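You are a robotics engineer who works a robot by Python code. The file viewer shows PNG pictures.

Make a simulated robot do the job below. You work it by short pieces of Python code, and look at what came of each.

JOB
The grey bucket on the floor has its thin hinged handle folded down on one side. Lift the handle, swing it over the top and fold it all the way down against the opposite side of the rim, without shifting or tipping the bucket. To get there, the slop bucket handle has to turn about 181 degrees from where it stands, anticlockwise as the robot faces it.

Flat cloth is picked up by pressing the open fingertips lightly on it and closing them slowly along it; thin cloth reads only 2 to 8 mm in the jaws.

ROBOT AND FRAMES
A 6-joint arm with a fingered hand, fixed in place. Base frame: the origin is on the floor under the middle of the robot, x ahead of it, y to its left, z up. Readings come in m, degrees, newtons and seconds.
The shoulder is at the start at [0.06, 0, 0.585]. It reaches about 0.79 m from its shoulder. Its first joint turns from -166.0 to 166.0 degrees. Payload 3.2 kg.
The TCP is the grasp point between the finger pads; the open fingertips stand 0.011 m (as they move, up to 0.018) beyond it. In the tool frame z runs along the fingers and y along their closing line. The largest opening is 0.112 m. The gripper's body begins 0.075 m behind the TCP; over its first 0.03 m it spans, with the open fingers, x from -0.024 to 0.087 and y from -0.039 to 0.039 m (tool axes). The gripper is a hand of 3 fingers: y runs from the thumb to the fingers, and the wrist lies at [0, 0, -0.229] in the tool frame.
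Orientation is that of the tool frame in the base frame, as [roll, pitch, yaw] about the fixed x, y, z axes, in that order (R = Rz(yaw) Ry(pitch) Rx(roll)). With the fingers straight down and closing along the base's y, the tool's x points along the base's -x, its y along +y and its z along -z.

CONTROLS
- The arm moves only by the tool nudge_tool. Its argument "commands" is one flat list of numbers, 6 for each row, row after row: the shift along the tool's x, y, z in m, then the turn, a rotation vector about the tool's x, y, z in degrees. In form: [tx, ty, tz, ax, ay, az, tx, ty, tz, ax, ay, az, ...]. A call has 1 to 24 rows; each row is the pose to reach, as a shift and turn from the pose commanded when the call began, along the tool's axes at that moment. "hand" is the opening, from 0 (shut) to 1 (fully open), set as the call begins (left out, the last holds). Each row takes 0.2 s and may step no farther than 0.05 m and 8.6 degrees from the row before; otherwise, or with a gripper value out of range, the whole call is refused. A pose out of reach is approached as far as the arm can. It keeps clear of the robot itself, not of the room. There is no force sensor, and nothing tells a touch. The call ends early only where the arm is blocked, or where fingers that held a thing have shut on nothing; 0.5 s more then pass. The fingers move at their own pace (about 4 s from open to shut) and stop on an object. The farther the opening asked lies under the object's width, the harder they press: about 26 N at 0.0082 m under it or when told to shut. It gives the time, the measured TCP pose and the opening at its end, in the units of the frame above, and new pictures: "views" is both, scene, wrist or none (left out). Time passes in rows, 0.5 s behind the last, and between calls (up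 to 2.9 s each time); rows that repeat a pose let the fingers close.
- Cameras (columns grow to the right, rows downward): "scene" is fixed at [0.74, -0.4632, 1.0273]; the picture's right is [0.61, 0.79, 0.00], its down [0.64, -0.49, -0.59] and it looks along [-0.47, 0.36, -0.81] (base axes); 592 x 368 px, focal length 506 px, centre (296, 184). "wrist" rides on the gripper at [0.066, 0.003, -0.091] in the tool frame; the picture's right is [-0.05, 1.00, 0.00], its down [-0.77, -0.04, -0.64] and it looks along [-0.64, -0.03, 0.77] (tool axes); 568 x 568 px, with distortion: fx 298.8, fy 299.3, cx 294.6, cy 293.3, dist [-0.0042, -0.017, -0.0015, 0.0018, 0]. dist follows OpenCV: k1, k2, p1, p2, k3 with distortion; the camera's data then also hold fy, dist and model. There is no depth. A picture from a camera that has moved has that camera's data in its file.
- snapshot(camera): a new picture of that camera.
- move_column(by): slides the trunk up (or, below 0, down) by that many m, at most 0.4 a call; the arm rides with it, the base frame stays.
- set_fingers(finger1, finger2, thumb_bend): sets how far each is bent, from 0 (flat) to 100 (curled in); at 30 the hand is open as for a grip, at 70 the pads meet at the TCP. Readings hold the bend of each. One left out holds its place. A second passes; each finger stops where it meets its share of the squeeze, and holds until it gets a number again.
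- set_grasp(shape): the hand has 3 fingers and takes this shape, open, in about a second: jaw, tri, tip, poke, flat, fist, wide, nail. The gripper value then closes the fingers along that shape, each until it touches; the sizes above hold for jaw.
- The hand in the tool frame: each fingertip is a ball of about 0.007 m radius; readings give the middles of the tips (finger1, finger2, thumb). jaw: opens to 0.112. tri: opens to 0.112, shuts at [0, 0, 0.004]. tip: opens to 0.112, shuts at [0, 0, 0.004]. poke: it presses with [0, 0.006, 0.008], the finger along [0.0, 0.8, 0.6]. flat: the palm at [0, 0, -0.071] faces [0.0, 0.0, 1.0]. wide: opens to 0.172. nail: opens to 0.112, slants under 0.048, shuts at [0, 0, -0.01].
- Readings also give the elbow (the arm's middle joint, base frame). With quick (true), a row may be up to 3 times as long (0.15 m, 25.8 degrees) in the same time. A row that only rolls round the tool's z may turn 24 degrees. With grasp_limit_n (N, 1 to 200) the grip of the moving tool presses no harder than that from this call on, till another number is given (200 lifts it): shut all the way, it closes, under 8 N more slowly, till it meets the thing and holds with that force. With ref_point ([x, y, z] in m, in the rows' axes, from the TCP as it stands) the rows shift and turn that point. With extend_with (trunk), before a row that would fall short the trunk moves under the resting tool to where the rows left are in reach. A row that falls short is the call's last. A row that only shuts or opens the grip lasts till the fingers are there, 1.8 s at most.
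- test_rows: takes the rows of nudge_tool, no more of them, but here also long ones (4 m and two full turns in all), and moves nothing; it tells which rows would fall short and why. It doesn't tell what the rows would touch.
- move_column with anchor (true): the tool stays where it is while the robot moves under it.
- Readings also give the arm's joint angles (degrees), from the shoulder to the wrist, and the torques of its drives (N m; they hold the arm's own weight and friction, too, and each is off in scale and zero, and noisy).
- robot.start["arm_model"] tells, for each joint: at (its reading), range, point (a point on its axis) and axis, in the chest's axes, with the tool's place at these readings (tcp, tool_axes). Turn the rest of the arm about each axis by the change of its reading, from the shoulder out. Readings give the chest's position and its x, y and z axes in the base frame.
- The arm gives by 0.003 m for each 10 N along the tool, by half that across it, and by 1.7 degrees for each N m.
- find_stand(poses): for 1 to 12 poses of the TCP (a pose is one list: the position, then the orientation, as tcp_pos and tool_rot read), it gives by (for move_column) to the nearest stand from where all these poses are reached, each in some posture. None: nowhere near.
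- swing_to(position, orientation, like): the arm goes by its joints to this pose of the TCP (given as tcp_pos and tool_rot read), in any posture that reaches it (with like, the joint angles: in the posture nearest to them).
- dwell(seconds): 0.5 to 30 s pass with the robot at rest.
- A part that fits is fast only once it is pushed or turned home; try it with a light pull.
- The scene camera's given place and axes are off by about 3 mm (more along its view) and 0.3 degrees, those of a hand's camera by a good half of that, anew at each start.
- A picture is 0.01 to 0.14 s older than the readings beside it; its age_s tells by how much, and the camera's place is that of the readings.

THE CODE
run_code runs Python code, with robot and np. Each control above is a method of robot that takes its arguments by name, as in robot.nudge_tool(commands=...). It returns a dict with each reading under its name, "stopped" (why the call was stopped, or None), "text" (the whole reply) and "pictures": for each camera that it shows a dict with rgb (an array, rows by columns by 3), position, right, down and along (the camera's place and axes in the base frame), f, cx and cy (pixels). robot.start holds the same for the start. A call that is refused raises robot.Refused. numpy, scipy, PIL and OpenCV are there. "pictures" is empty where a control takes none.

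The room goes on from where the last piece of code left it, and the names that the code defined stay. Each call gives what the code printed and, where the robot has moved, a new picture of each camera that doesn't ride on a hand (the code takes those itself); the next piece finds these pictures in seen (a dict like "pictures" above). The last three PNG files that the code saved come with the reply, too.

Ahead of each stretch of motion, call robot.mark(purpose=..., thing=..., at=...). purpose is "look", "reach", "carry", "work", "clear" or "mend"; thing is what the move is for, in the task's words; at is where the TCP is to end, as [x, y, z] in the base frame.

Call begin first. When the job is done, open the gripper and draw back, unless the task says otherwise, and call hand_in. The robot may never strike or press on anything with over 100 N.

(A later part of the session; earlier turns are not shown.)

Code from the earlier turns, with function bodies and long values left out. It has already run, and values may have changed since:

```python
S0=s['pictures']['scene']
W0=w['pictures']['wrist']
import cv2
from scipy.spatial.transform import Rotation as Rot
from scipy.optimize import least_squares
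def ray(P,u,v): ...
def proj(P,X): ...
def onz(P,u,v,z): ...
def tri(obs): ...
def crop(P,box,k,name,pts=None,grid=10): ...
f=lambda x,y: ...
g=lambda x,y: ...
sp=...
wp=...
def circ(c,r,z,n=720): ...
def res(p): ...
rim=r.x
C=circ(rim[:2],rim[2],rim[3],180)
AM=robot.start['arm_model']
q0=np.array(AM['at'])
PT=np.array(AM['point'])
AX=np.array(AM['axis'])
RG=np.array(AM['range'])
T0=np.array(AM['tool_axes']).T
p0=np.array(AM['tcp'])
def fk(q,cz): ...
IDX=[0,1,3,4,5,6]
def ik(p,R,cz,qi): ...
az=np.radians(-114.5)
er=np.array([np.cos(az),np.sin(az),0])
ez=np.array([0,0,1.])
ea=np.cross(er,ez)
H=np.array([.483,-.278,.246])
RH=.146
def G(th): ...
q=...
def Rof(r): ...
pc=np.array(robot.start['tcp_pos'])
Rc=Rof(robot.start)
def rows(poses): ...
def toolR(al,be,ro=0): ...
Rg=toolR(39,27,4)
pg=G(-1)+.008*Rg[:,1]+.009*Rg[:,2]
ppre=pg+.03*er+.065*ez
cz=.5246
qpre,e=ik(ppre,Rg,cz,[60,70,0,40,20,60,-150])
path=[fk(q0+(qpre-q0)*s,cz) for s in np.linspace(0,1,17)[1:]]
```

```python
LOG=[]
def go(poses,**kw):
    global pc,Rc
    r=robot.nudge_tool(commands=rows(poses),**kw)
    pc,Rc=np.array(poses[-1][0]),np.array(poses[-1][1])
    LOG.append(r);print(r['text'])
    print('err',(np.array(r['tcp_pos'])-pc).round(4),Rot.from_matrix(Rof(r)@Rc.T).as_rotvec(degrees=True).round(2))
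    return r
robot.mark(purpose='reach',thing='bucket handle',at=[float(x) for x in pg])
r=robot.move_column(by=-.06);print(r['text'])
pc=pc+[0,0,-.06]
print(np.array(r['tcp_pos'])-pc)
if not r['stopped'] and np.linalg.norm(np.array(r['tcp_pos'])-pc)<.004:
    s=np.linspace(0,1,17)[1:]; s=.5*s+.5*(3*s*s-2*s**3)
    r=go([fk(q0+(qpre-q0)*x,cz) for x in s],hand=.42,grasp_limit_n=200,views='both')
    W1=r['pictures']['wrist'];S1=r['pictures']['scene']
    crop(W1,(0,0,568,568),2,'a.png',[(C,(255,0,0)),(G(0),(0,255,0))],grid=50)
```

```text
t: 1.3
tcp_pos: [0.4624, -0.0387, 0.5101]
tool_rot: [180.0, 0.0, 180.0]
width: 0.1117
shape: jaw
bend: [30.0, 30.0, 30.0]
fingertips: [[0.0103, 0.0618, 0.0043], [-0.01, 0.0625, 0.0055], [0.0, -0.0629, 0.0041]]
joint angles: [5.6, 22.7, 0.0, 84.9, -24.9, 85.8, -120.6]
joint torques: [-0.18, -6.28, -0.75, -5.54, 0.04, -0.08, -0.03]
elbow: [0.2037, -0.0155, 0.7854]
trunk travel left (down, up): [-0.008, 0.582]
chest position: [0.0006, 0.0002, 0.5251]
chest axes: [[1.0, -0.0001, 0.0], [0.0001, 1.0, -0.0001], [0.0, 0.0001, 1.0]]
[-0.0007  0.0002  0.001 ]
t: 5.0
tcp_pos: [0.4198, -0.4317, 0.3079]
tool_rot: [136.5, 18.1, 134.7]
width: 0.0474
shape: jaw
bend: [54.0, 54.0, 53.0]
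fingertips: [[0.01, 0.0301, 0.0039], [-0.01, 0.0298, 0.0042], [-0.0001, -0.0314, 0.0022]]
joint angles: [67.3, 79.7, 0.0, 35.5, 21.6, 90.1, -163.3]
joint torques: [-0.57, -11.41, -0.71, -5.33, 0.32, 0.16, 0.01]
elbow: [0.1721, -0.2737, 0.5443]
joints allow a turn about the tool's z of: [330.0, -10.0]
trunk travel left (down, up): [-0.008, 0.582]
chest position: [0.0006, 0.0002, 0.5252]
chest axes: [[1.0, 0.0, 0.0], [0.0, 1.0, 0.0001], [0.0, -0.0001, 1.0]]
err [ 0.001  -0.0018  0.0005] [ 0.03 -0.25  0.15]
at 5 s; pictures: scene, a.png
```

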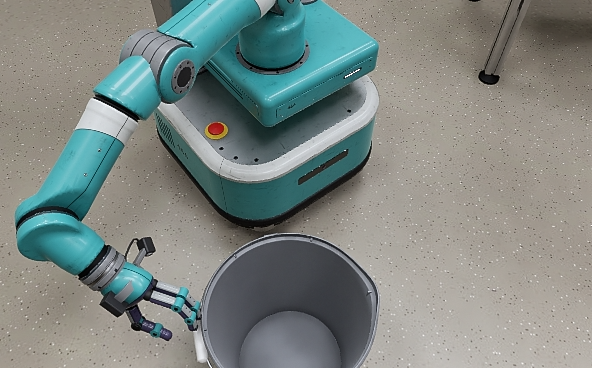

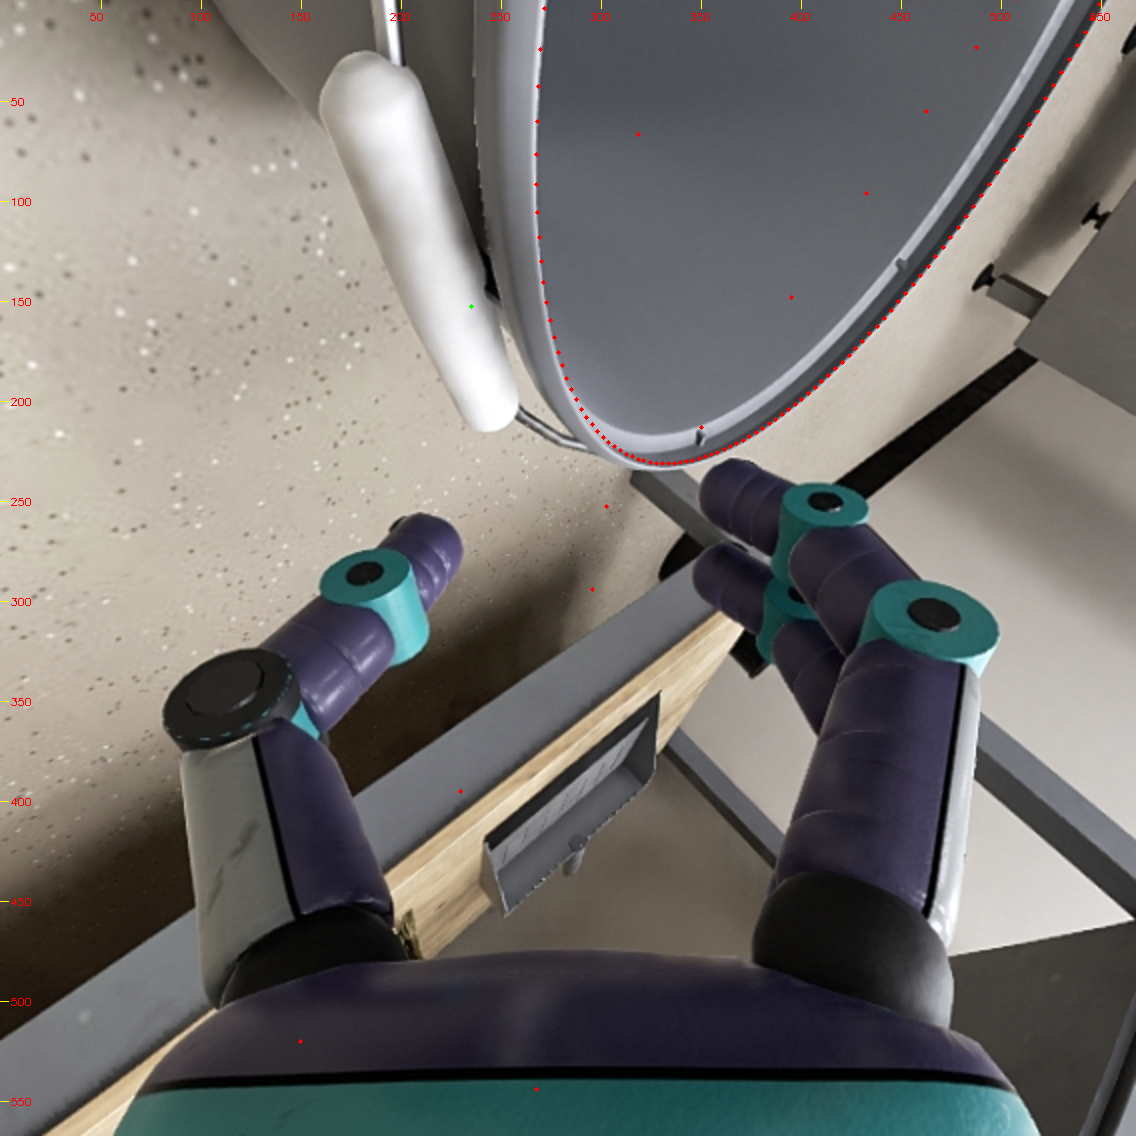

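```python
def tips(r): return np.array(r['tcp_pos'])+np.array(r['fingertips'])@Rof(r).T
print({k:v for k,v in W1.items() if k!='rgb'})
A,ea_=tri([(S0,196,310),(W1,185,50)]);B,eb_=tri([(S0,202,359),(W1,245,204)])
def loc(X): d=np.array(X)-H; return np.array([d@er,d@ea,np.array(X)[...,2]]).T.round(4)
print(A,ea_,loc(A));print(B,eb_,loc(B))
print('marks',[(loc(x[0]),x[1]) for x in (tri([(W0,60,209),(W1,350,218.5)]),tri([(W0,154,238),(W1,451,132)]))])
print(loc(tips(r)))
crop(W1,(140,0,400,300),4,'a.png',[(tips(r),(0,255,0)),(np.array([A,B]),(255,0,0))],grid=20)
crop(S1,(100,230,250,368),7,'b.png',[(tips(r),(0,255,0)),(np.array([A,B]),(255,0,0))])
```

```text
{'position': array([ 0.317 , -0.4148,  0.3518]), 'right': array([0.3958, 0.6298, 0.6684]), 'down': array([ 0.0906, -0.751 ,  0.654 ]), 'along': array([ 0.9139, -0.1983, -0.3542]), 'f': 298.8, 'cx': 294.6, 'cy': 293.3, 'fy': 299.3, 'dist': array([-0.0042, -0.017 , -0.0015,  0.0018,  0.    ]), 'model': 'radial', 'age_s': 0.025}
[ 0.38465051 -0.39513014  0.24010314] [array([-0.8,  0.7]), array([ 2.8, -4.3])] [0.1474 0.0409 0.2401]
[ 0.45776561 -0.42789961  0.23861202] [array([-0.2,  0.2]), array([ 0.5, -0.6])] [ 0.1469 -0.0392  0.2386]
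marks [(array([ 0.0671, -0.1165,  0.2513]), [array([-0.5,  0.5]), array([-0.2, -1.2])]), (array([-0.0669, -0.1143,  0.2519]), [array([-0.4,  0.6]), array([-0. , -1.3])])]
[[ 0.1378 -0.0009  0.3218]
 [ 0.1446 -0.0187  0.3276]
 [ 0.1885 -0.0055  0.2859]]
at 5 s; pictures: a.png, b.png
```

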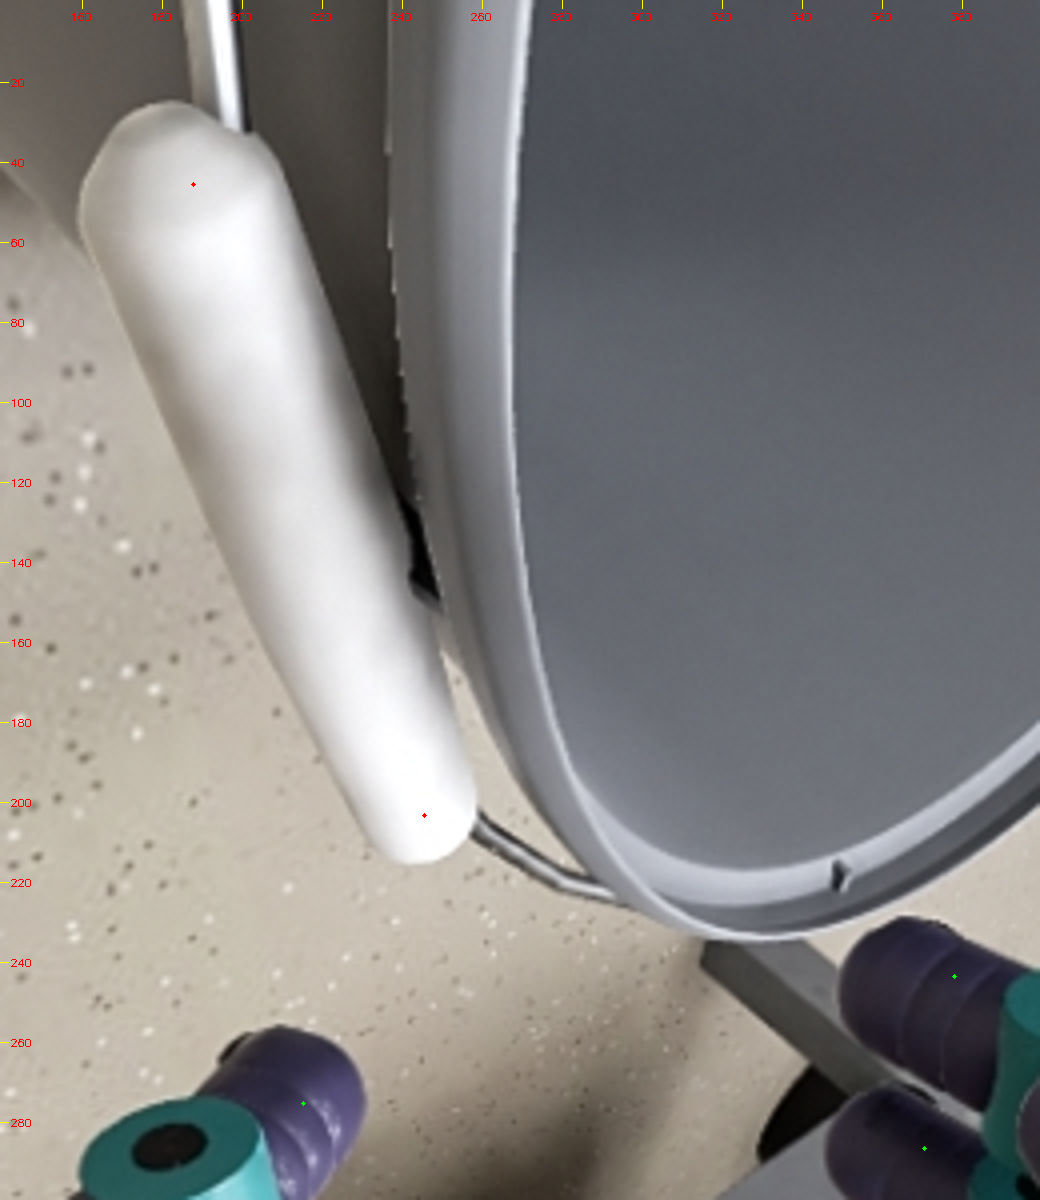

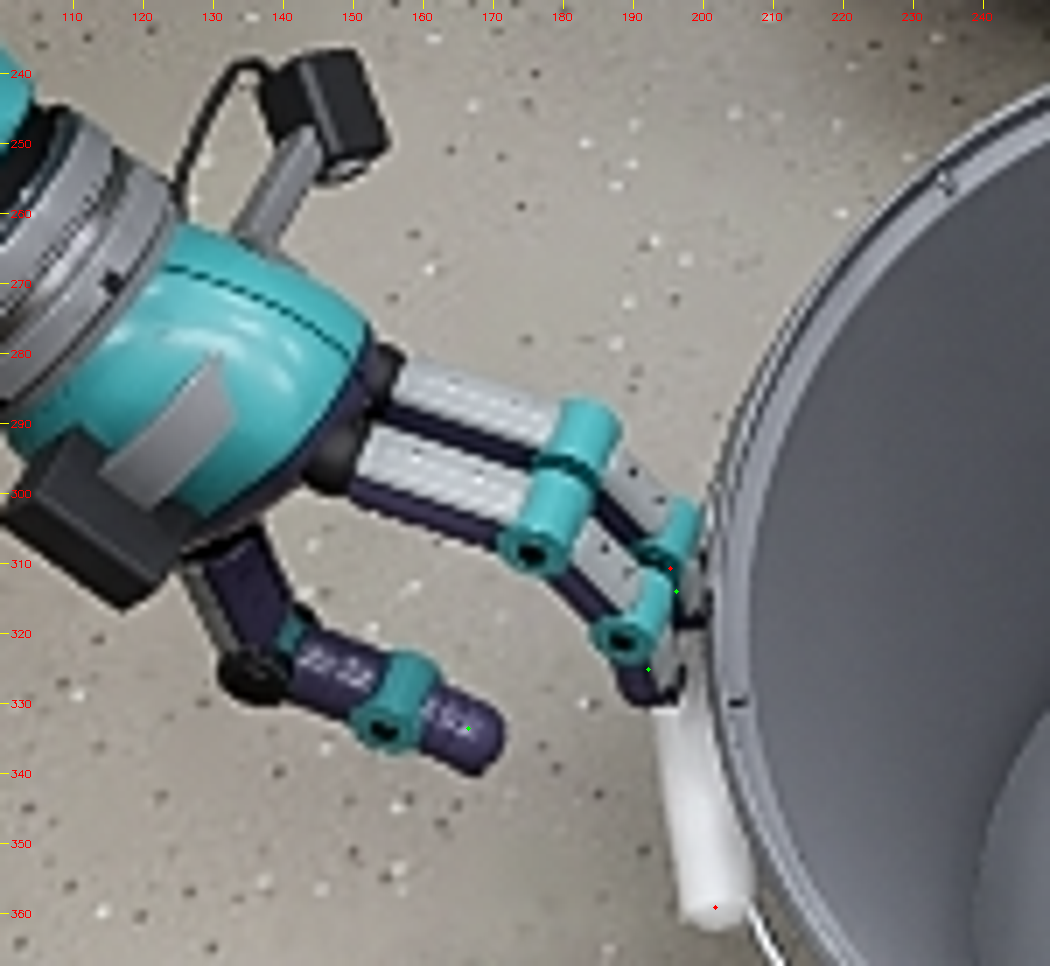

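```python
h=lambda x,y:(140+x/4-.5,y/4-.5)
wl=[h(*p) for p in [(90,262),(140,372),(200,505),(260,630),(320,745),(365,825)]]
wr=[h(*p) for p in [(288,190),(325,285),(365,400),(400,500),(438,630),(462,730)]]
sl=[(191.3,312),(192,322),(192.7,333),(194.3,345),(196,356)]
sr=[(199.5,312),(199.3,322),(200.5,333),(203,342),(206.5,351)]
def W(r_,a_,z_): return np.array([H[0],H[1],0])+np.multiply.outer(r_,er)+np.multiply.outer(a_,ea)+np.multiply.outer(z_,ez)
aa=np.linspace(-.045,.045,181)
def gres(p):
    X=W(p[0]-p[2]*aa**2/2+p[4]*aa,aa,np.full(len(aa),p[1]));o=[]
    for P,pts in((W1,wl+wr),(S0,sl+sr)):
        for u,v in pts:
            d=ray(P,u,v);o.append(np.linalg.norm(np.cross(X-P['position'],d),axis=1).min()-p[3])
    return np.array(o)*1000
s=least_squares(gres,[.149,.239,3,.008,0],x_scale=[.001,.001,1,.001,.01]);print(s.x.round(4),s.fun.round(1))
# finger joints in the tool frame
def ontool(P,r,u,v,x):
    R=Rof(r);c=R.T@(P['position']-np.array(r['tcp_pos']));d=R.T@ray(P,u,v);return (c+d*(x-c[0])/d[0]).round(4)
print('w .047',ontool(W1,r,182,286,.0085),ontool(W1,r,113,342,.012),ontool(W1,r,412,250,.0185),ontool(W1,r,467,306,.02))
print('w .112',ontool(W0,robot.start,117,288,.0085),ontool(W0,robot.start,113,344,.012),ontool(W0,robot.start,472,253,.0185),ontool(W0,robot.start,481,311,.02))
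# rim: top ridge and lower outer edge
top=[h(*p) for p in [(524,20),(510,200),(510,400),(525,600),(560,750),(620,880),(700,928),(780,937),(900,908),(1030,832)]]+[(450,151),(500,85),(540,22)]
def res(p):
    o=[]
    for P,pts,w in((S0,sp,.5),(W0,wp[:11],.7),(W1,top[:10],2)):
        for u,v in pts:
            d=ray(P,u,v);X=circ(p[:2],p[2],p[3],3600);Y=onz(P,u,v,p[3])
            o.append(w*np.linalg.norm(np.cross(X-P['position'],d),axis=1).min()*np.sign(np.hypot(*(Y[:2]-p[:2]))-p[2])*1000)
    return o
s2=least_squares(res,rim,diff_step=1e-3);print(s2.x.round(4),s2.fun.round(1))
for z in (.25,.245,.24,.235):
    print(z,loc(onz(W0,115.5,9,z)),loc(onz(W0,115,4.5,z)),loc(onz(W1,280,220,z)),loc(onz(W1,192,2,z)))
```

```text
[0.1488 0.2411 2.2222 0.0081 0.0261] [ 1.9  1.4  1.2  1.   1.   1.1 -0.4  0.6  1.5  2.1  1.8  0.2 -2.5 -2.4
 -1.5 -1.  -0.2 -0.6 -2.3 -2.7 -1.2  1.1]
w .047 [ 0.0085 -0.037  -0.0151] [ 0.012  -0.0458 -0.0417] [ 0.0185  0.035  -0.0149] [ 0.02    0.0389 -0.0416]
w .112 [ 0.0085 -0.0575 -0.0156] [ 0.012  -0.0445 -0.0424] [ 0.0185  0.0495 -0.0186] [ 0.02    0.0398 -0.0434]
[ 0.4843 -0.2795  0.1372  0.2629] [ 1.4  1.4  0.5  0.  -0.4  1.2  0.  -0.2  0.3 -0.5 -0.9 -0.5  0.1 -0.1
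 -0.7 -0.5 -0.6 -1.2 -2.1 -0.1 -0.4 -0.3 -0.7 -0.5  1.  -0.5  0.7  0.6
  0.2  0.2  0.1  2.1 -1.1 -2.6 -0.2  3.5]
0.25 [-0.001   0.1426  0.25  ] [-2.000e-04  1.462e-01  2.500e-01] [ 0.1337 -0.0569  0.25  ] [0.1457 0.0544 0.25  ]
0.245 [0.0012 0.1422 0.245 ] [0.0021 0.1458 0.245 ] [ 0.1307 -0.0643  0.245 ] [0.1434 0.0525 0.245 ]
0.24 [0.0034 0.1418 0.24  ] [0.0043 0.1454 0.24  ] [ 0.1278 -0.0718  0.24  ] [0.1411 0.0505 0.24  ]
0.235 [0.0057 0.1413 0.235 ] [0.0066 0.1451 0.235 ] [ 0.1249 -0.0792  0.235 ] [0.1387 0.0486 0.235 ]
at 5 s; pictures: none, as the robot has not moved
```

```python
for P,pts in((S0,[f(*p) for p in [(1050,258),(1120,320),(1180,385),(1225,440),(1248,485),(1259,530),(1258,590),(1248,670),(1230,750)]]),(W0,[(u/6-.5,100+v/6-.5) for u,v in[(1262,160),(1295,260),(1318,360),(1333,450),(1337,510),(1322,570),(1280,625),(1210,700),(1130,775)]])):
    print(loc(np.array([onz(P,u,v,.261) for u,v in pts])))
H=np.array([.483,-.278,.243])+.001*er; RH=.148; TH0=-1.2; RGp=.009
def chain(w):
    k=(.047-w)/.029
    th=np.array([[0,-w/2-.0078,.0025],[0,-.037+.010*k,-.015+.003*k],[0,-.0458+.002*k,-.0417+.003*k],[0,-.027,-.08]])
    fi=np.array([[0,w/2+.0066,.004],[0,.035-.007*k,-.015+.0035*k],[0,.039-.001*k,-.0416+.003*k],[0,.027,-.08]])
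    den=lambda c:np.concatenate([np.linspace(c[i],c[i+1],12) for i in range(3)])
    return dict(f1=den(fi+[.01,0,0]),f2=den(fi-[.01,0,0]),th=den(th))
RAD=np.r_[np.linspace(.007,.008,12),np.linspace(.008,.009,12),np.full(12,.01)]
ang=np.radians(np.arange(0,360,1.))
rr=.138+.0115*np.exp(-((np.degrees(ang)-180)/15)**2)
BUCKET=np.concatenate([H*[1,1,0]+np.outer((rr-dr)*np.cos(ang),er)+np.outer((rr-dr)*np.sin(ang),ea)+z*ez for dr,z in[(0,.264),(0,.257),(0,.25),(.01,.252),(.007,.243),(.008,.235),(.009,.225),(.011,.21)]])
def clear(p,R,w,th):
    o={}
    for k,c in chain(w).items():
        X=p+c@R.T; d=X-G(th); a=np.clip(d@ea,-.04,.04)
        g_=(np.linalg.norm(d-np.outer(a,ea),axis=1)-RAD-RGp).min()
        b=(np.linalg.norm(X[:,None]-BUCKET[None],axis=2).min(1)-RAD).min()
        o[k]=(round(float(g_)*1000,1),round(float(b)*1000,1))
    return o
def hold(th,al,y,d,a=.02,be=27,ro=4):
    # TCP pose with the grip's centre at (y,d) in the plane of the swing
    A_=np.radians(al);up=np.cos(A_)*ez+np.sin(A_)*er;yy=-(np.cos(A_)*er-np.sin(A_)*ez)
    return G(th)-y*yy+d*up+a*ea,toolR(al,be,ro)
ph,Rh=hold(TH0-1.5,39,-.0177,-.007)
def bez(Ps,t):
    Ps=[np.array(x) for x in Ps]
    while len(Ps)>1: Ps=[a*(1-t)+b*t for a,b in zip(Ps,Ps[1:])]
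    return Ps[0]
app=[(bez([pc,ph+.028*er+.002*ez,ph],t),Rh) for t in (.1,.24,.4,.56,.72,.87,1)]
for p,R in app: print(loc(p),clear(p,R,.047,TH0),ik(p,R,cz,qpre)[0].round(0))
print(robot.test_rows(commands=rows(app))['text'])
```

```text
[[-0.1156  0.0768  0.261 ]
 [-0.1291  0.0534  0.261 ]
 [-0.1393  0.0303  0.261 ]
 [-0.1461  0.0117  0.261 ]
 [-0.1479 -0.0024  0.261 ]
 [-0.1466 -0.0155  0.261 ]
 [-0.1408 -0.0315  0.261 ]
 [-0.1311 -0.0518  0.261 ]
 [-0.1197 -0.071   0.261 ]]
[[-0.1175  0.0729  0.261 ]
 [-0.1276  0.0574  0.261 ]
 [-0.1364  0.04    0.261 ]
 [-0.1436  0.023   0.261 ]
 [-0.1474  0.0105  0.261 ]
 [-0.1474 -0.0041  0.261 ]
 [-0.1413 -0.0204  0.261 ]
 [-0.1297 -0.045   0.261 ]
 [-0.1151 -0.0719  0.261 ]]
[1.624e-01 1.000e-04 2.953e-01] {'f1': (54.6, 38.3), 'f2': (59.7, 44.4), 'th': (33.5, 40.6)} [  67.   79.    0.   40.   23.   87. -165.]
[0.1597 0.0058 0.2804] {'f1': (40.8, 23.8), 'f2': (45.3, 29.4), 'th': (22.6, 37.0)} [  68.   79.    0.   44.   25.   84. -167.]
[0.1554 0.0112 0.2663] {'f1': (29.3, 11.9), 'f2': (32.5, 15.7), 'th': (14.0, 33.5)} [  68.   79.    0.   47.   27.   82. -168.]
[0.1501 0.0152 0.2554] {'f1': (23.3, 8.2), 'f2': (24.5, 7.8), 'th': (9.3, 31.9)} [  68.   79.    0.   50.   29.   79. -170.]
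[0.1436 0.0181 0.2477] {'f1': (23.2, 7.1), 'f2': (22.0, 8.7), 'th': (7.0, 30.9)} [  67.   78.    0.   53.   31.   77. -171.]
[0.1366 0.0196 0.2433] {'f1': (27.3, 10.2), 'f2': (24.4, 10.1), 'th': (5.6, 24.4)} [  67.   77.    0.   56.   32.   75. -172.]
[0.1297 0.02   0.2417] {'f1': (32.8, 15.0), 'f2': (29.4, 14.9), 'th': (3.0, 17.9)} [  66.   77.    0.   58.   33.   74. -172.]
every row is in reach
fingertips at the last pose, as now bent (base frame): [[0.418, -0.361, 0.255], [0.431, -0.375, 0.261], [0.401, -0.409, 0.219]]
at 5 s; pictures: scene
```

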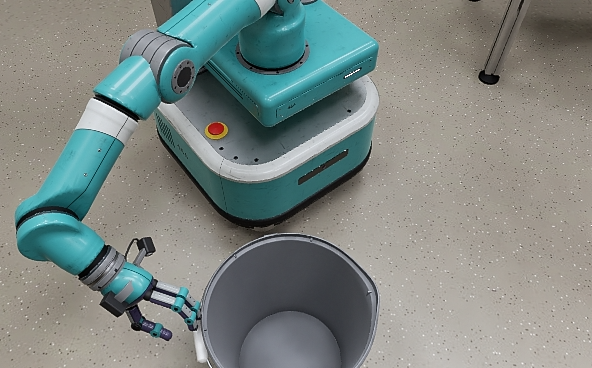

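```python
np.set_printoptions(suppress=True)
ph,Rh=hold(TH0-1.5,39,-.0177,-.007,a=.018,be=21,ro=1)
ts=(.1,.24,.4,.56,.72,.87,1)
app=[(bez([pc,ph+.028*er+.004*ez,ph],t),toolR(39,27-6*t,4-3*t)) for t in ts]
for p,R in app: print(loc(p),clear(p,R,.047,TH0),ik(p,R,cz,qpre)[0].round(0))
# swing
q=ik(ph,Rh,cz,qpre)[0]
ths=[1,6,12,19,27,36,45,54,63,72,81,90,99,108,117,125,132,138]
def swing_pose(i,th):
    w=max(.020,.047-.028*.2*(i+1))
    y=-np.interp(w,[.02,.047],[.003,.0177])*np.interp(th,[50,130],[1,-.5])
    al=np.interp(th,[0,12,30,138,180],[39,38,31,-34,-50])
    return w,hold(th,al,y,-.007,a=.018,be=np.interp(th,[10,70,138],[21,12,10]),ro=np.interp(th,[10,40],[1,0]))
sw=[]
for i,th in enumerate(ths):
    w,(p,R)=swing_pose(i,th);sw.append((p,R));q,e=ik(p,R,cz,q)
    print(th,round(w,3),loc(p),clear(p,R,w,th),q.round(0),round(e,1))
print(robot.test_rows(commands=rows(app))['text'])
print(robot.test_rows(commands=rows(app[1::2]+app[-1:]+sw))['text'])
```

```text
[ 0.1624 -0.0003  0.2957] {'f1': (54.9, 38.6), 'f2': (60.0, 44.6), 'th': (33.9, 40.7)} [  67.   79.    0.   38.   22.   88. -164.]
[0.1597 0.005  0.2811] {'f1': (41.4, 24.5), 'f2': (45.8, 29.8), 'th': (23.1, 37.2)} [  67.   80.    0.   39.   22.   87. -166.]
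[0.1554 0.0099 0.2673] {'f1': (30.0, 12.6), 'f2': (33.2, 16.3), 'th': (14.4, 33.5)} [  67.   81.    0.   40.   22.   86. -167.]
[0.1501 0.0136 0.2564] {'f1': (23.8, 8.6), 'f2': (25.2, 8.7), 'th': (9.2, 31.4)} [  67.   82.    0.   42.   22.   85. -168.]
[0.1436 0.0162 0.2485] {'f1': (23.3, 7.4), 'f2': (22.8, 9.8), 'th': (6.6, 30.3)} [  66.   82.    0.   43.   22.   84. -169.]
[0.1366 0.0176 0.2437] {'f1': (27.1, 10.1), 'f2': (25.3, 10.9), 'th': (5.1, 24.4)} [  66.   82.    0.   44.   23.   83. -169.]
[0.1297 0.018  0.2417] {'f1': (32.3, 14.6), 'f2': (30.4, 15.9), 'th': (2.8, 17.9)} [  65.   81.    0.   46.   23.   83. -169.]
1 0.041 [0.1322 0.018  0.2493] {'f1': (28.4, 13.8), 'f2': (26.4, 15.1), 'th': (0.2, 17.4)} [  65.   80.    0.   46.   22.   83. -169.] 0.0
6 0.036 [0.1338 0.018  0.2602] {'f1': (22.9, 16.5), 'f2': (20.6, 18.7), 'th': (0.7, 10.2)} [  65.   78.    0.   47.   22.   83. -169.] 0.0
12 0.03 [0.1337 0.018  0.2735] {'f1': (17.5, 21.8), 'f2': (14.9, 24.0), 'th': (1.1, 6.3)} [  65.   76.    0.   49.   21.   83. -168.] 0.0
19 0.025 [0.1314 0.018  0.2886] {'f1': (12.3, 30.9), 'f2': (9.4, 34.5), 'th': (1.4, 7.5)} [  64.   72.    0.   53.   20.   81. -167.] 0.0
27 0.02 [0.1256 0.018  0.3059] {'f1': (8.1, 45.4), 'f2': (4.9, 49.7), 'th': (1.5, 23.4)} [  62.   67.    0.   58.   18.   78. -165.] 0.0
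36 0.02 [0.1139 0.018  0.3252] {'f1': (8.0, 66.7), 'f2': (5.1, 71.4), 'th': (1.5, 44.5)} [  60.   61.    0.   64.   17.   73. -161.] 0.0
45 0.02 [0.0993 0.018  0.3423] {'f1': (7.8, 87.3), 'f2': (5.2, 92.5), 'th': (1.5, 65.8)} [  56.   55.    0.   70.   14.   67. -155.] 0.0
54 0.02 [0.0823 0.018  0.3568] {'f1': (7.5, 107.0), 'f2': (5.1, 112.9), 'th': (1.7, 86.4)} [  52.   50.    0.   75.   10.   62. -148.] 0.0
63 0.02 [0.0636 0.018  0.3684] {'f1': (7.0, 125.2), 'f2': (4.8, 132.4), 'th': (2.2, 106.2)} [  48.   45.    0.   79.    5.   57. -140.] 0.0
72 0.02 [0.0433 0.018  0.377 ] {'f1': (6.5, 141.0), 'f2': (4.4, 150.8), 'th': (2.6, 125.0)} [  43.   42.    0.   82.   -2.   54. -130.] 0.0
81 0.02 [0.0219 0.018  0.3822] {'f1': (6.1, 150.6), 'f2': (3.9, 166.7), 'th': (3.1, 142.4)} [  38.   40.    0.   86.   -9.   50. -119.] 0.0
90 0.02 [-0.0001  0.018   0.384 ] {'f1': (5.6, 148.0), 'f2': (3.5, 160.4), 'th': (3.5, 157.2)} [  32.   38.    0.   88.  -18.   49. -107.] 0.0
99 0.02 [-0.0221  0.018   0.3823] {'f1': (5.2, 135.9), 'f2': (3.1, 144.9), 'th': (3.9, 162.1)} [ 27.  38.   0.  89. -28.  49. -95.] 0.0
108 0.02 [-0.0436  0.018   0.3771] {'f1': (4.7, 120.1), 'f2': (2.7, 127.8), 'th': (4.4, 150.5)} [ 21.  40.   0.  89. -37.  51. -85.] 0.0
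117 0.02 [-0.0639  0.018   0.3686] {'f1': (4.3, 102.5), 'f2': (2.3, 109.4), 'th': (4.8, 133.7)} [ 16.  42.   0.  88. -46.  54. -76.] 0.0
125 0.02 [-0.0807  0.018   0.3585] {'f1': (3.9, 85.7), 'f2': (1.9, 91.8), 'th': (5.2, 117.6)} [ 12.  45.   0.  86. -53.  58. -70.] 0.0
132 0.02 [-0.0942  0.018   0.3477] {'f1': (3.6, 70.3), 'f2': (1.7, 75.5), 'th': (5.5, 102.7)} [  8.  49.   0.  84. -58.  63. -66.] 0.0
138 0.02 [-0.1048  0.018   0.3371] {'f1': (3.6, 56.4), 'f2': (1.7, 60.9), 'th': (5.5, 89.3)} [  6.  52.   0.  81. -62.  66. -64.] 0.0
every row is in reach
fingertips at the last pose, as now bent (base frame): [[0.418, -0.361, 0.255], [0.433, -0.373, 0.26], [0.404, -0.41, 0.22]]
every row is in reach
fingertips at the last pose, as now bent (base frame): [[0.511, -0.153, 0.316], [0.529, -0.159, 0.319], [0.499, -0.202, 0.352]]
at 5 s; pictures: scene
```

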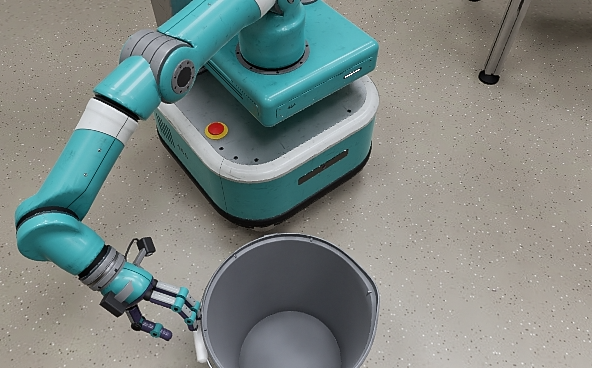

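```python
robot.mark(purpose='reach',thing='bucket handle',at=[float(x) for x in ph])
r=go(app,views='both');r2=r
W2=r['pictures']['wrist'];S2=r['pictures']['scene']
def gline(th): return G(th)+np.outer(np.linspace(-.04,.04,9),ea)
C=circ([.4838,-.279],.137,.2625,180)
def front(P,X): return X[((X-P['position'])@P['along'])>.6*np.linalg.norm(X-P['position'],axis=1)]
print(loc(tips(r)),clear(np.array(r['tcp_pos']),Rof(r),r['width'],TH0))
crop(W2,(0,0,568,568),2,'a.png',[(front(W2,C),(255,0,0)),(gline(TH0),(0,0,255)),(tips(r),(0,255,0))],grid=50)
crop(S2,(130,210,410,368),5,'b.png',[(C,(255,0,0)),(tips(r),(0,255,0))])
```

```text
t: 6.9
tcp_pos: [0.4127, -0.3896, 0.2407]
tool_rot: [138.8, 15.6, 141.0]
width: 0.0474
shape: jaw
bend: [54.0, 54.0, 53.0]
fingertips: [[0.01, 0.0301, 0.0039], [-0.01, 0.0298, 0.0042], [-0.0001, -0.0314, 0.0022]]
joint angles: [65.1, 81.2, 0.0, 45.7, 23.0, 82.4, -169.2]
joint torques: [0.07, -10.81, -0.72, -4.8, 0.26, 0.15, -0.07]
elbow: [0.1857, -0.2706, 0.5377]
joints allow a turn about the tool's z of: [340.0, 0.0]
trunk travel left (down, up): [-0.008, 0.582]
chest position: [0.0006, 0.0002, 0.5252]
chest axes: [[1.0, 0.0, 0.0], [0.0, 1.0, 0.0], [0.0, 0.0, 1.0]]
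err [ 0.0003 -0.0002 -0.001 ] [-0.02 -0.1  -0.12]
[[0.1017 0.0251 0.2543]
 [0.1066 0.0063 0.2593]
 [0.1527 0.0173 0.2192]] {'f1': (31.9, 14.3), 'f2': (30.1, 15.6), 'th': (3.8, 18.3)}
at 7 s; pictures: scene, a.png, b.png
```

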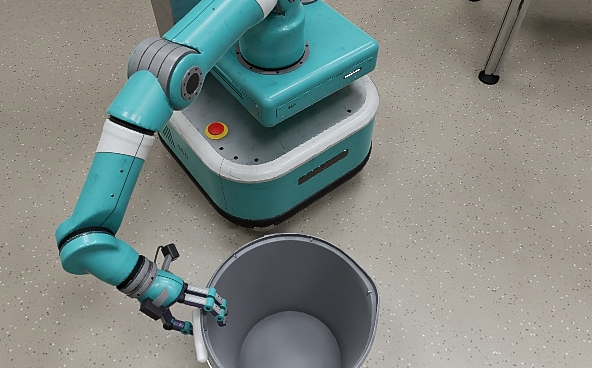

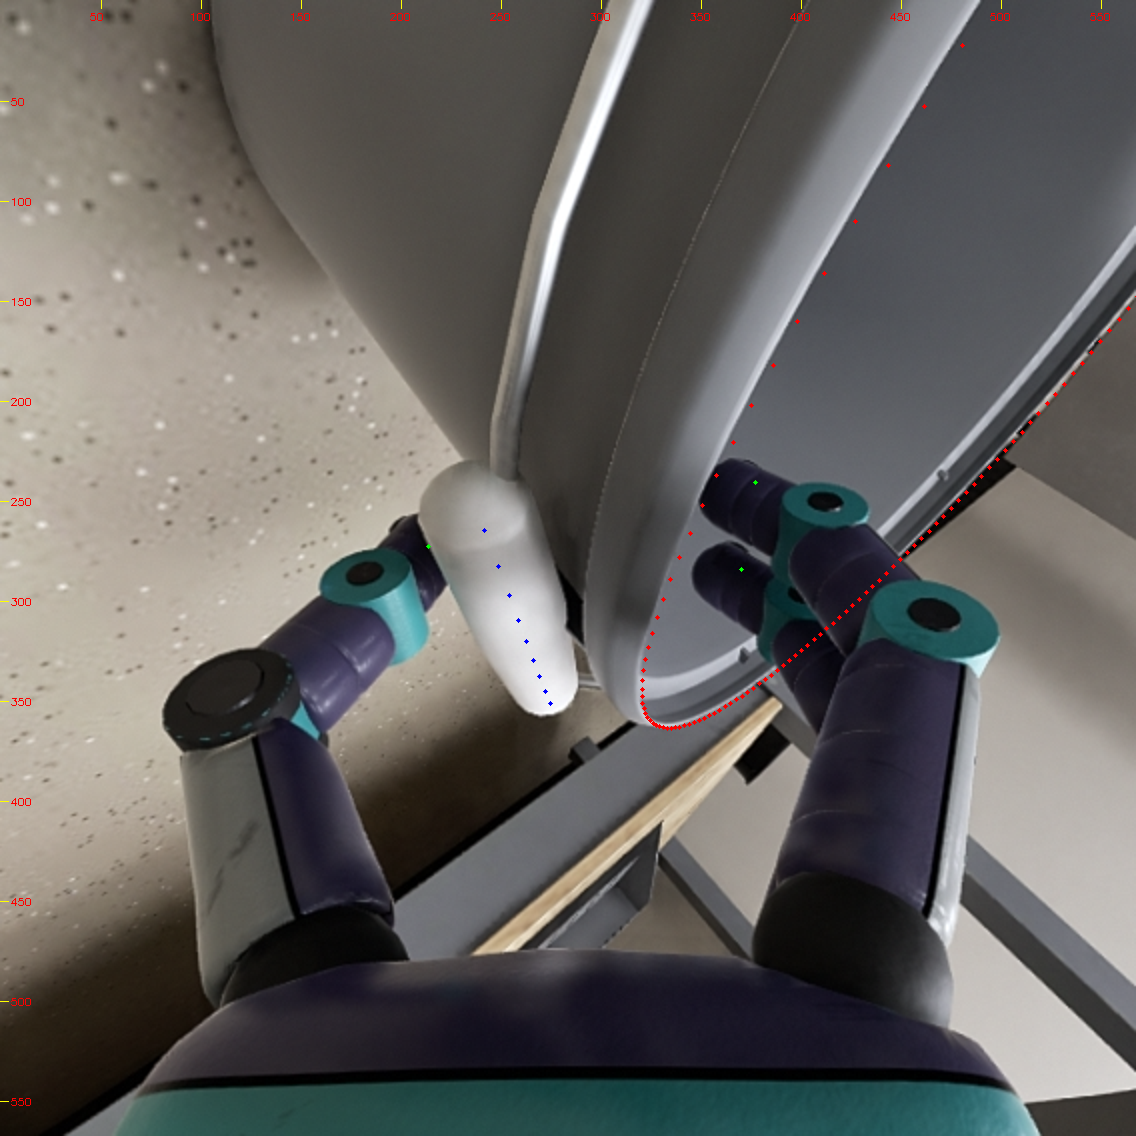

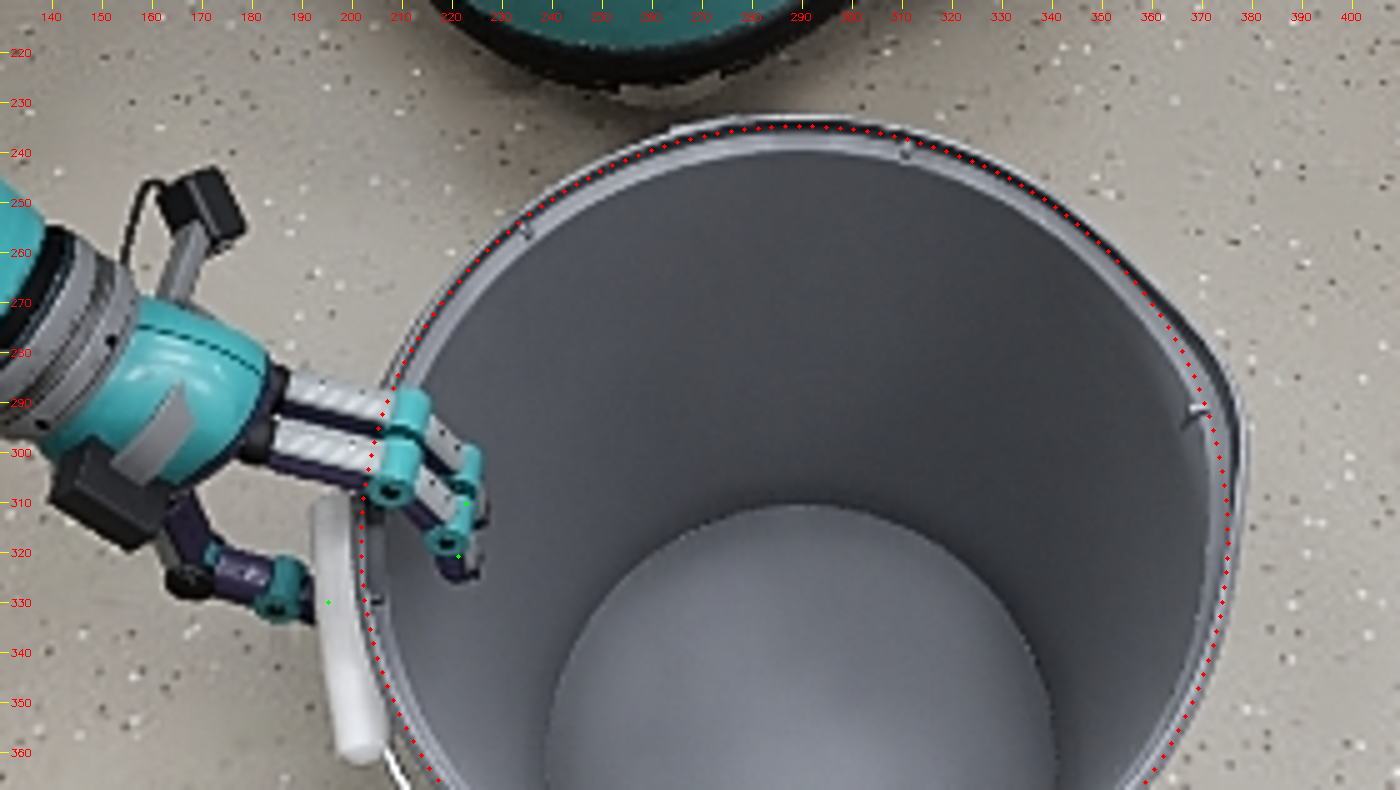

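```python
X,e=tri([(W1,185,45),(W2,237,254)]);print(loc(X),e)
X,e=tri([(W1,245,202),(W2,273,343)]);print(loc(X),e)
H=np.array([.483,-.278,.242])+.002*er; RH=.1485
sw=[]
for i,th in enumerate(ths):
    w,(p,R)=swing_pose(i,th);sw.append((p,R))
robot.mark(purpose='work',thing='bucket handle',at=[float(x) for x in hold(180,-50,.015,-.005,a=.018)[0]])
r=go(sw[:6],hand=.18,grasp_limit_n=8,views='both');r3=r
W3=r['pictures']['wrist'];S3=r['pictures']['scene']
print(loc(tips(r)),clear(np.array(r['tcp_pos']),Rof(r),r['width'],36))
crop(W3,(0,0,568,568),2,'a.png',[(front(W3,C),(255,0,0)),(gline(36),(0,0,255)),(tips(r),(0,255,0))],grid=50)
crop(S3,(130,210,410,368),5,'b.png',[(C,(255,0,0)),(gline(36),(0,0,255)),(tips(r),(0,255,0))])
```

```text
[0.1461 0.0395 0.2355] [array([-1.9,  0.4]), array([ 2.1, -0.5])]
[ 0.145  -0.0417  0.2352] [array([-0.8,  0.3]), array([ 0.9, -0.3])]
t: 8.5
tcp_pos: [0.4183, -0.3768, 0.3255]
tool_rot: [151.6, 15.2, 147.3]
width: 0.0225
shape: jaw
bend: [65.0, 64.0, 63.0]
fingertips: [[0.0099, 0.0147, 0.003], [-0.0103, 0.0156, 0.0026], [0.0, -0.015, 0.0027]]
joint angles: [59.9, 60.9, 0.0, 63.6, 16.5, 73.1, -161.1]
joint torques: [-0.38, -10.24, -0.48, -5.08, 0.26, 0.09, -0.02]
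elbow: [0.1985, -0.2389, 0.6407]
joints allow a turn about the tool's z of: [330.0, -10.0]
trunk travel left (down, up): [-0.008, 0.582]
chest position: [0.0006, 0.0002, 0.5252]
chest axes: [[1.0, 0.0, 0.0], [0.0, 1.0, 0.0001], [0.0, -0.0001, 1.0]]
err [-0.0001 -0.0005  0.001 ] [-0.14 -0.06 -0.05]
[[0.099  0.0264 0.3271]
 [0.1012 0.0073 0.3332]
 [0.1269 0.0171 0.3163]] {'f1': (8.4, 67.0), 'f2': (5.9, 71.8), 'th': (2.0, 43.9)}
at 8 s; pictures: scene, a.png, b.png
```

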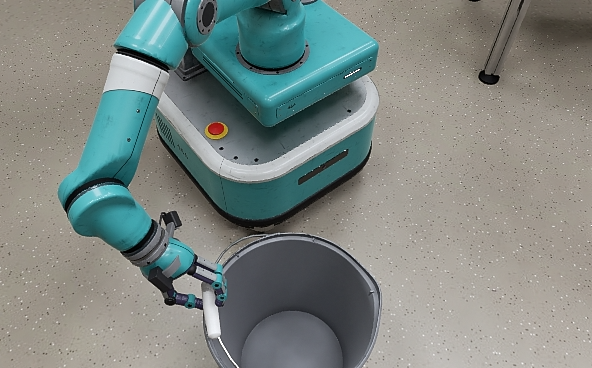

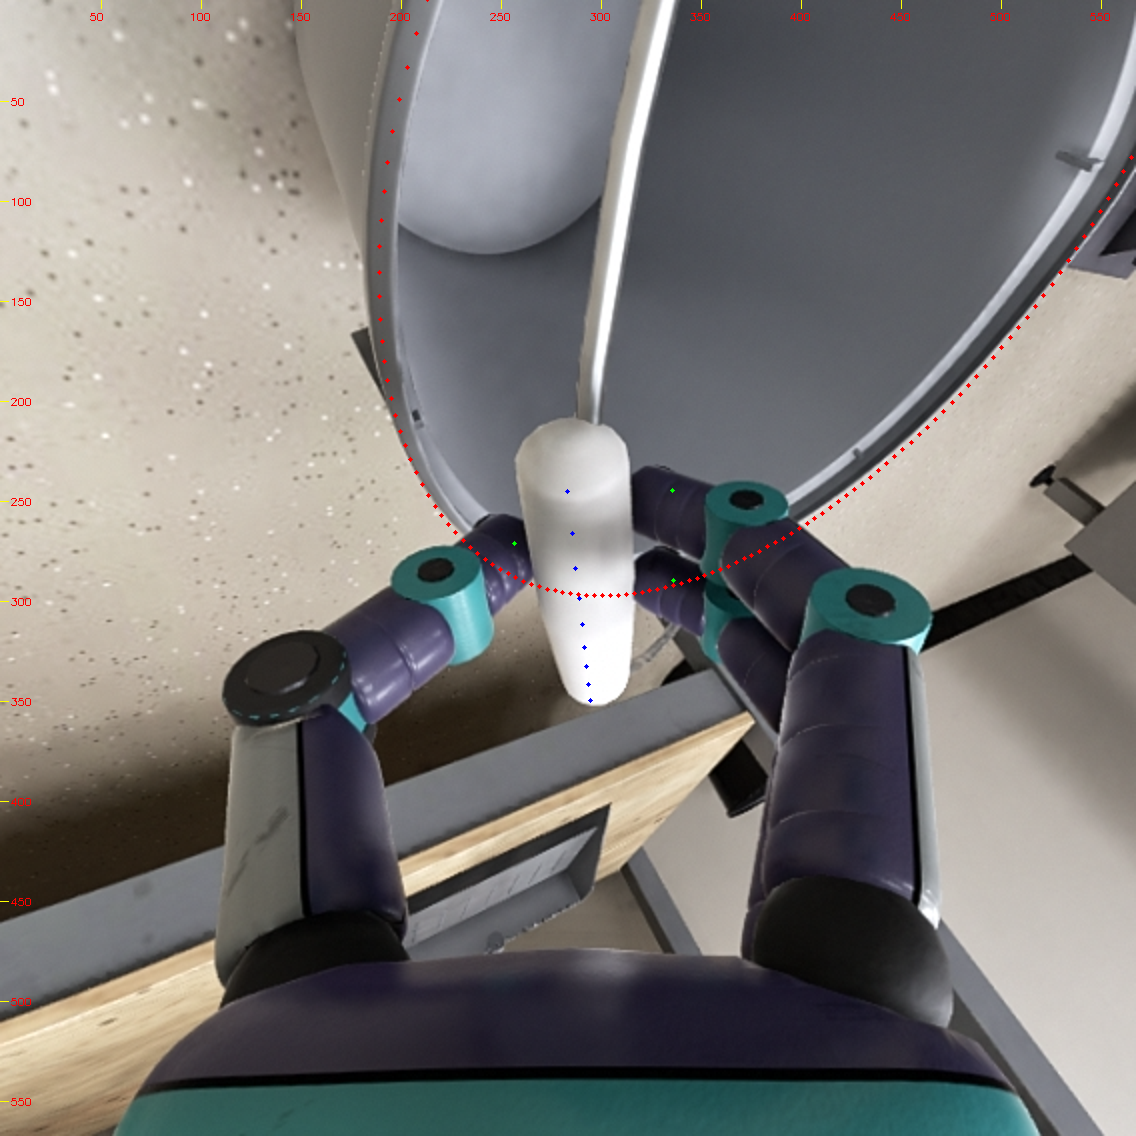

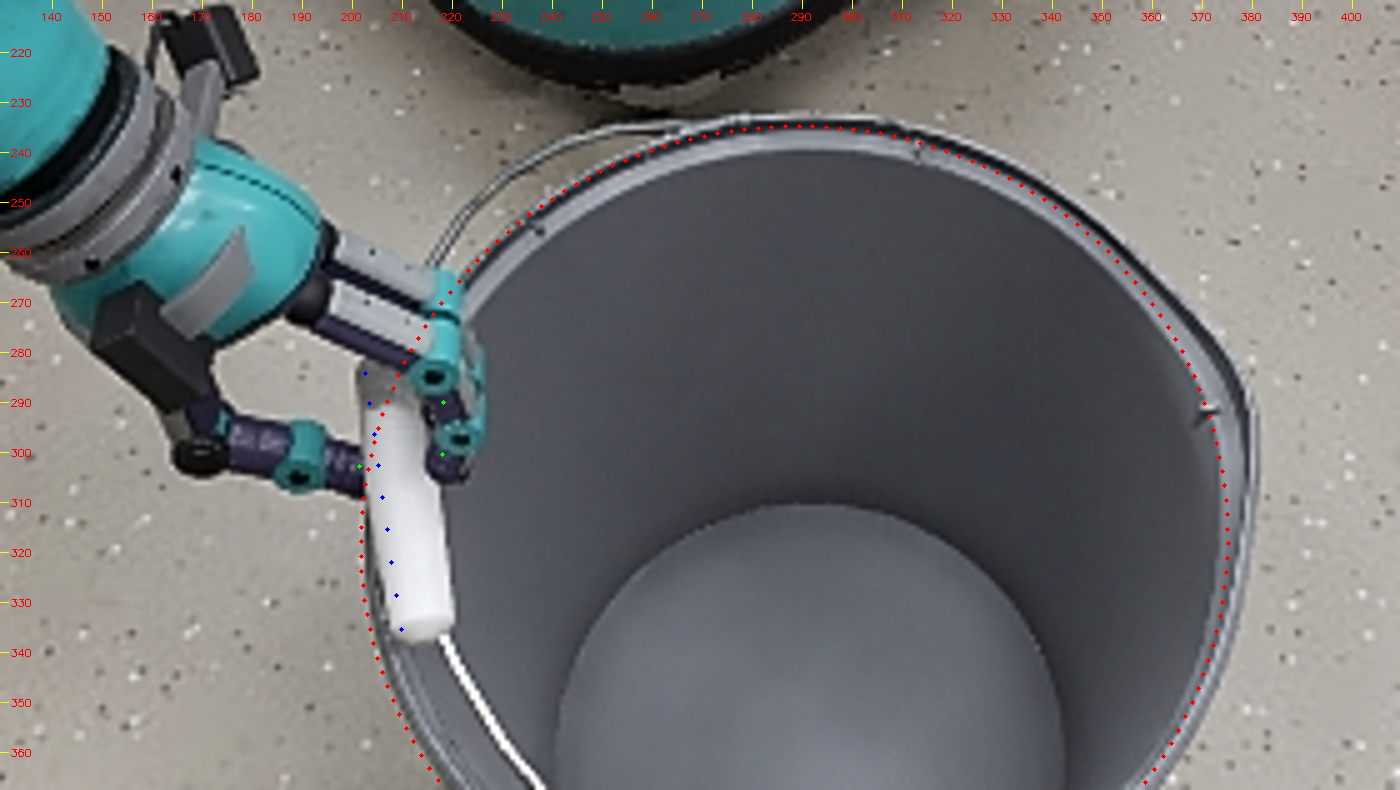

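```python
def shift(Pa,Pb,box):
    a=cv2.cvtColor(Pa['rgb'],cv2.COLOR_RGB2GRAY).astype(np.float32);b=cv2.cvtColor(Pb['rgb'],cv2.COLOR_RGB2GRAY).astype(np.float32)
    k=8;m=8
    x0,y0,x1,y1=box
    T=cv2.resize(a[y0:y1,x0:x1],None,fx=k,fy=k,interpolation=cv2.INTER_CUBIC)
    I=cv2.resize(b[y0-m:y1+m,x0-m:x1+m],None,fx=k,fy=k,interpolation=cv2.INTER_CUBIC)
    M=cv2.matchTemplate(I,T,cv2.TM_CCOEFF_NORMED);_,mx,_,l=cv2.minMaxLoc(M)
    return np.array(l)/k-m,round(mx,2)
def bucket_shift(Sx):
    for n,box,z in(('spout',(358,278,384,304),.255),('m2',(302,232,322,248),.255),('m3',(228,248,244,264),.255),('bottom',(245,300,345,350),.01),('base',(210,150,350,200),.2)):
        d,m=shift(S0,Sx,box);u=(box[0]+box[2])/2;v=(box[1]+box[3])/2
        D=onz(S0,u+d[0],v+d[1],z)-onz(S0,u,v,z);print(n,d,m,'dr,da mm',round(D@er*1000,1),round(D@ea*1000,1))
bucket_shift(S2);print();bucket_shift(S3)
for o in ([(S3,206.5,285),(W3,286,232)],[(S3,214,334.5),(W3,298,337)],[(S3,371.5,292),(W3,540,80)]):
    X,e=tri(o);l=loc(X);print(l,e,np.hypot(l[0]+.004,l[2]-.242))
crop(W3,(220,180,400,380),6,'a.png',[(tips(r),(0,255,0))],grid=10)
crop(W2,(180,200,360,400),6,'b.png',[(tips(r2),(0,255,0))],grid=10)
crop(S3,(180,220,290,368),8,'c.png')
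```

```text
spout [0. 0.] 1.0 dr,da mm 0.0 0.0
m2 [0. 0.] 0.99 dr,da mm 0.0 0.0
m3 [0. 0.] 0.96 dr,da mm 0.0 0.0
bottom [0. 0.] 0.99 dr,da mm 0.0 0.0
base [0. 0.] 0.99 dr,da mm 0.0 0.0

spout [ 2.125 -0.5  ] 0.97 dr,da mm -3.7 0.0
m2 [ 2.875 -0.125] 0.95 dr,da mm -5.0 -0.9
m3 [ 2.5 -0.5] 0.93 dr,da mm -4.3 -0.0
bottom [ 1.875 -0.25 ] 0.98 dr,da mm -3.9 -0.4
base [0. 0.] 0.99 dr,da mm 0.0 0.0
[0.1158 0.0396 0.3242] [array([-0.5,  0.3]), array([ 2.3, -1.5])] 0.1452889534685965
[ 0.115  -0.0384  0.3244] [array([-0.3,  0.2]), array([ 0.9, -0.6])] 0.14474377361392787
[-0.1428  0.0021  0.2447] [array([-0.3,  1. ]), array([ 2.3, -1.6])] 0.13882625832312848
at 8 s; pictures: a.png, b.png, c.png
```

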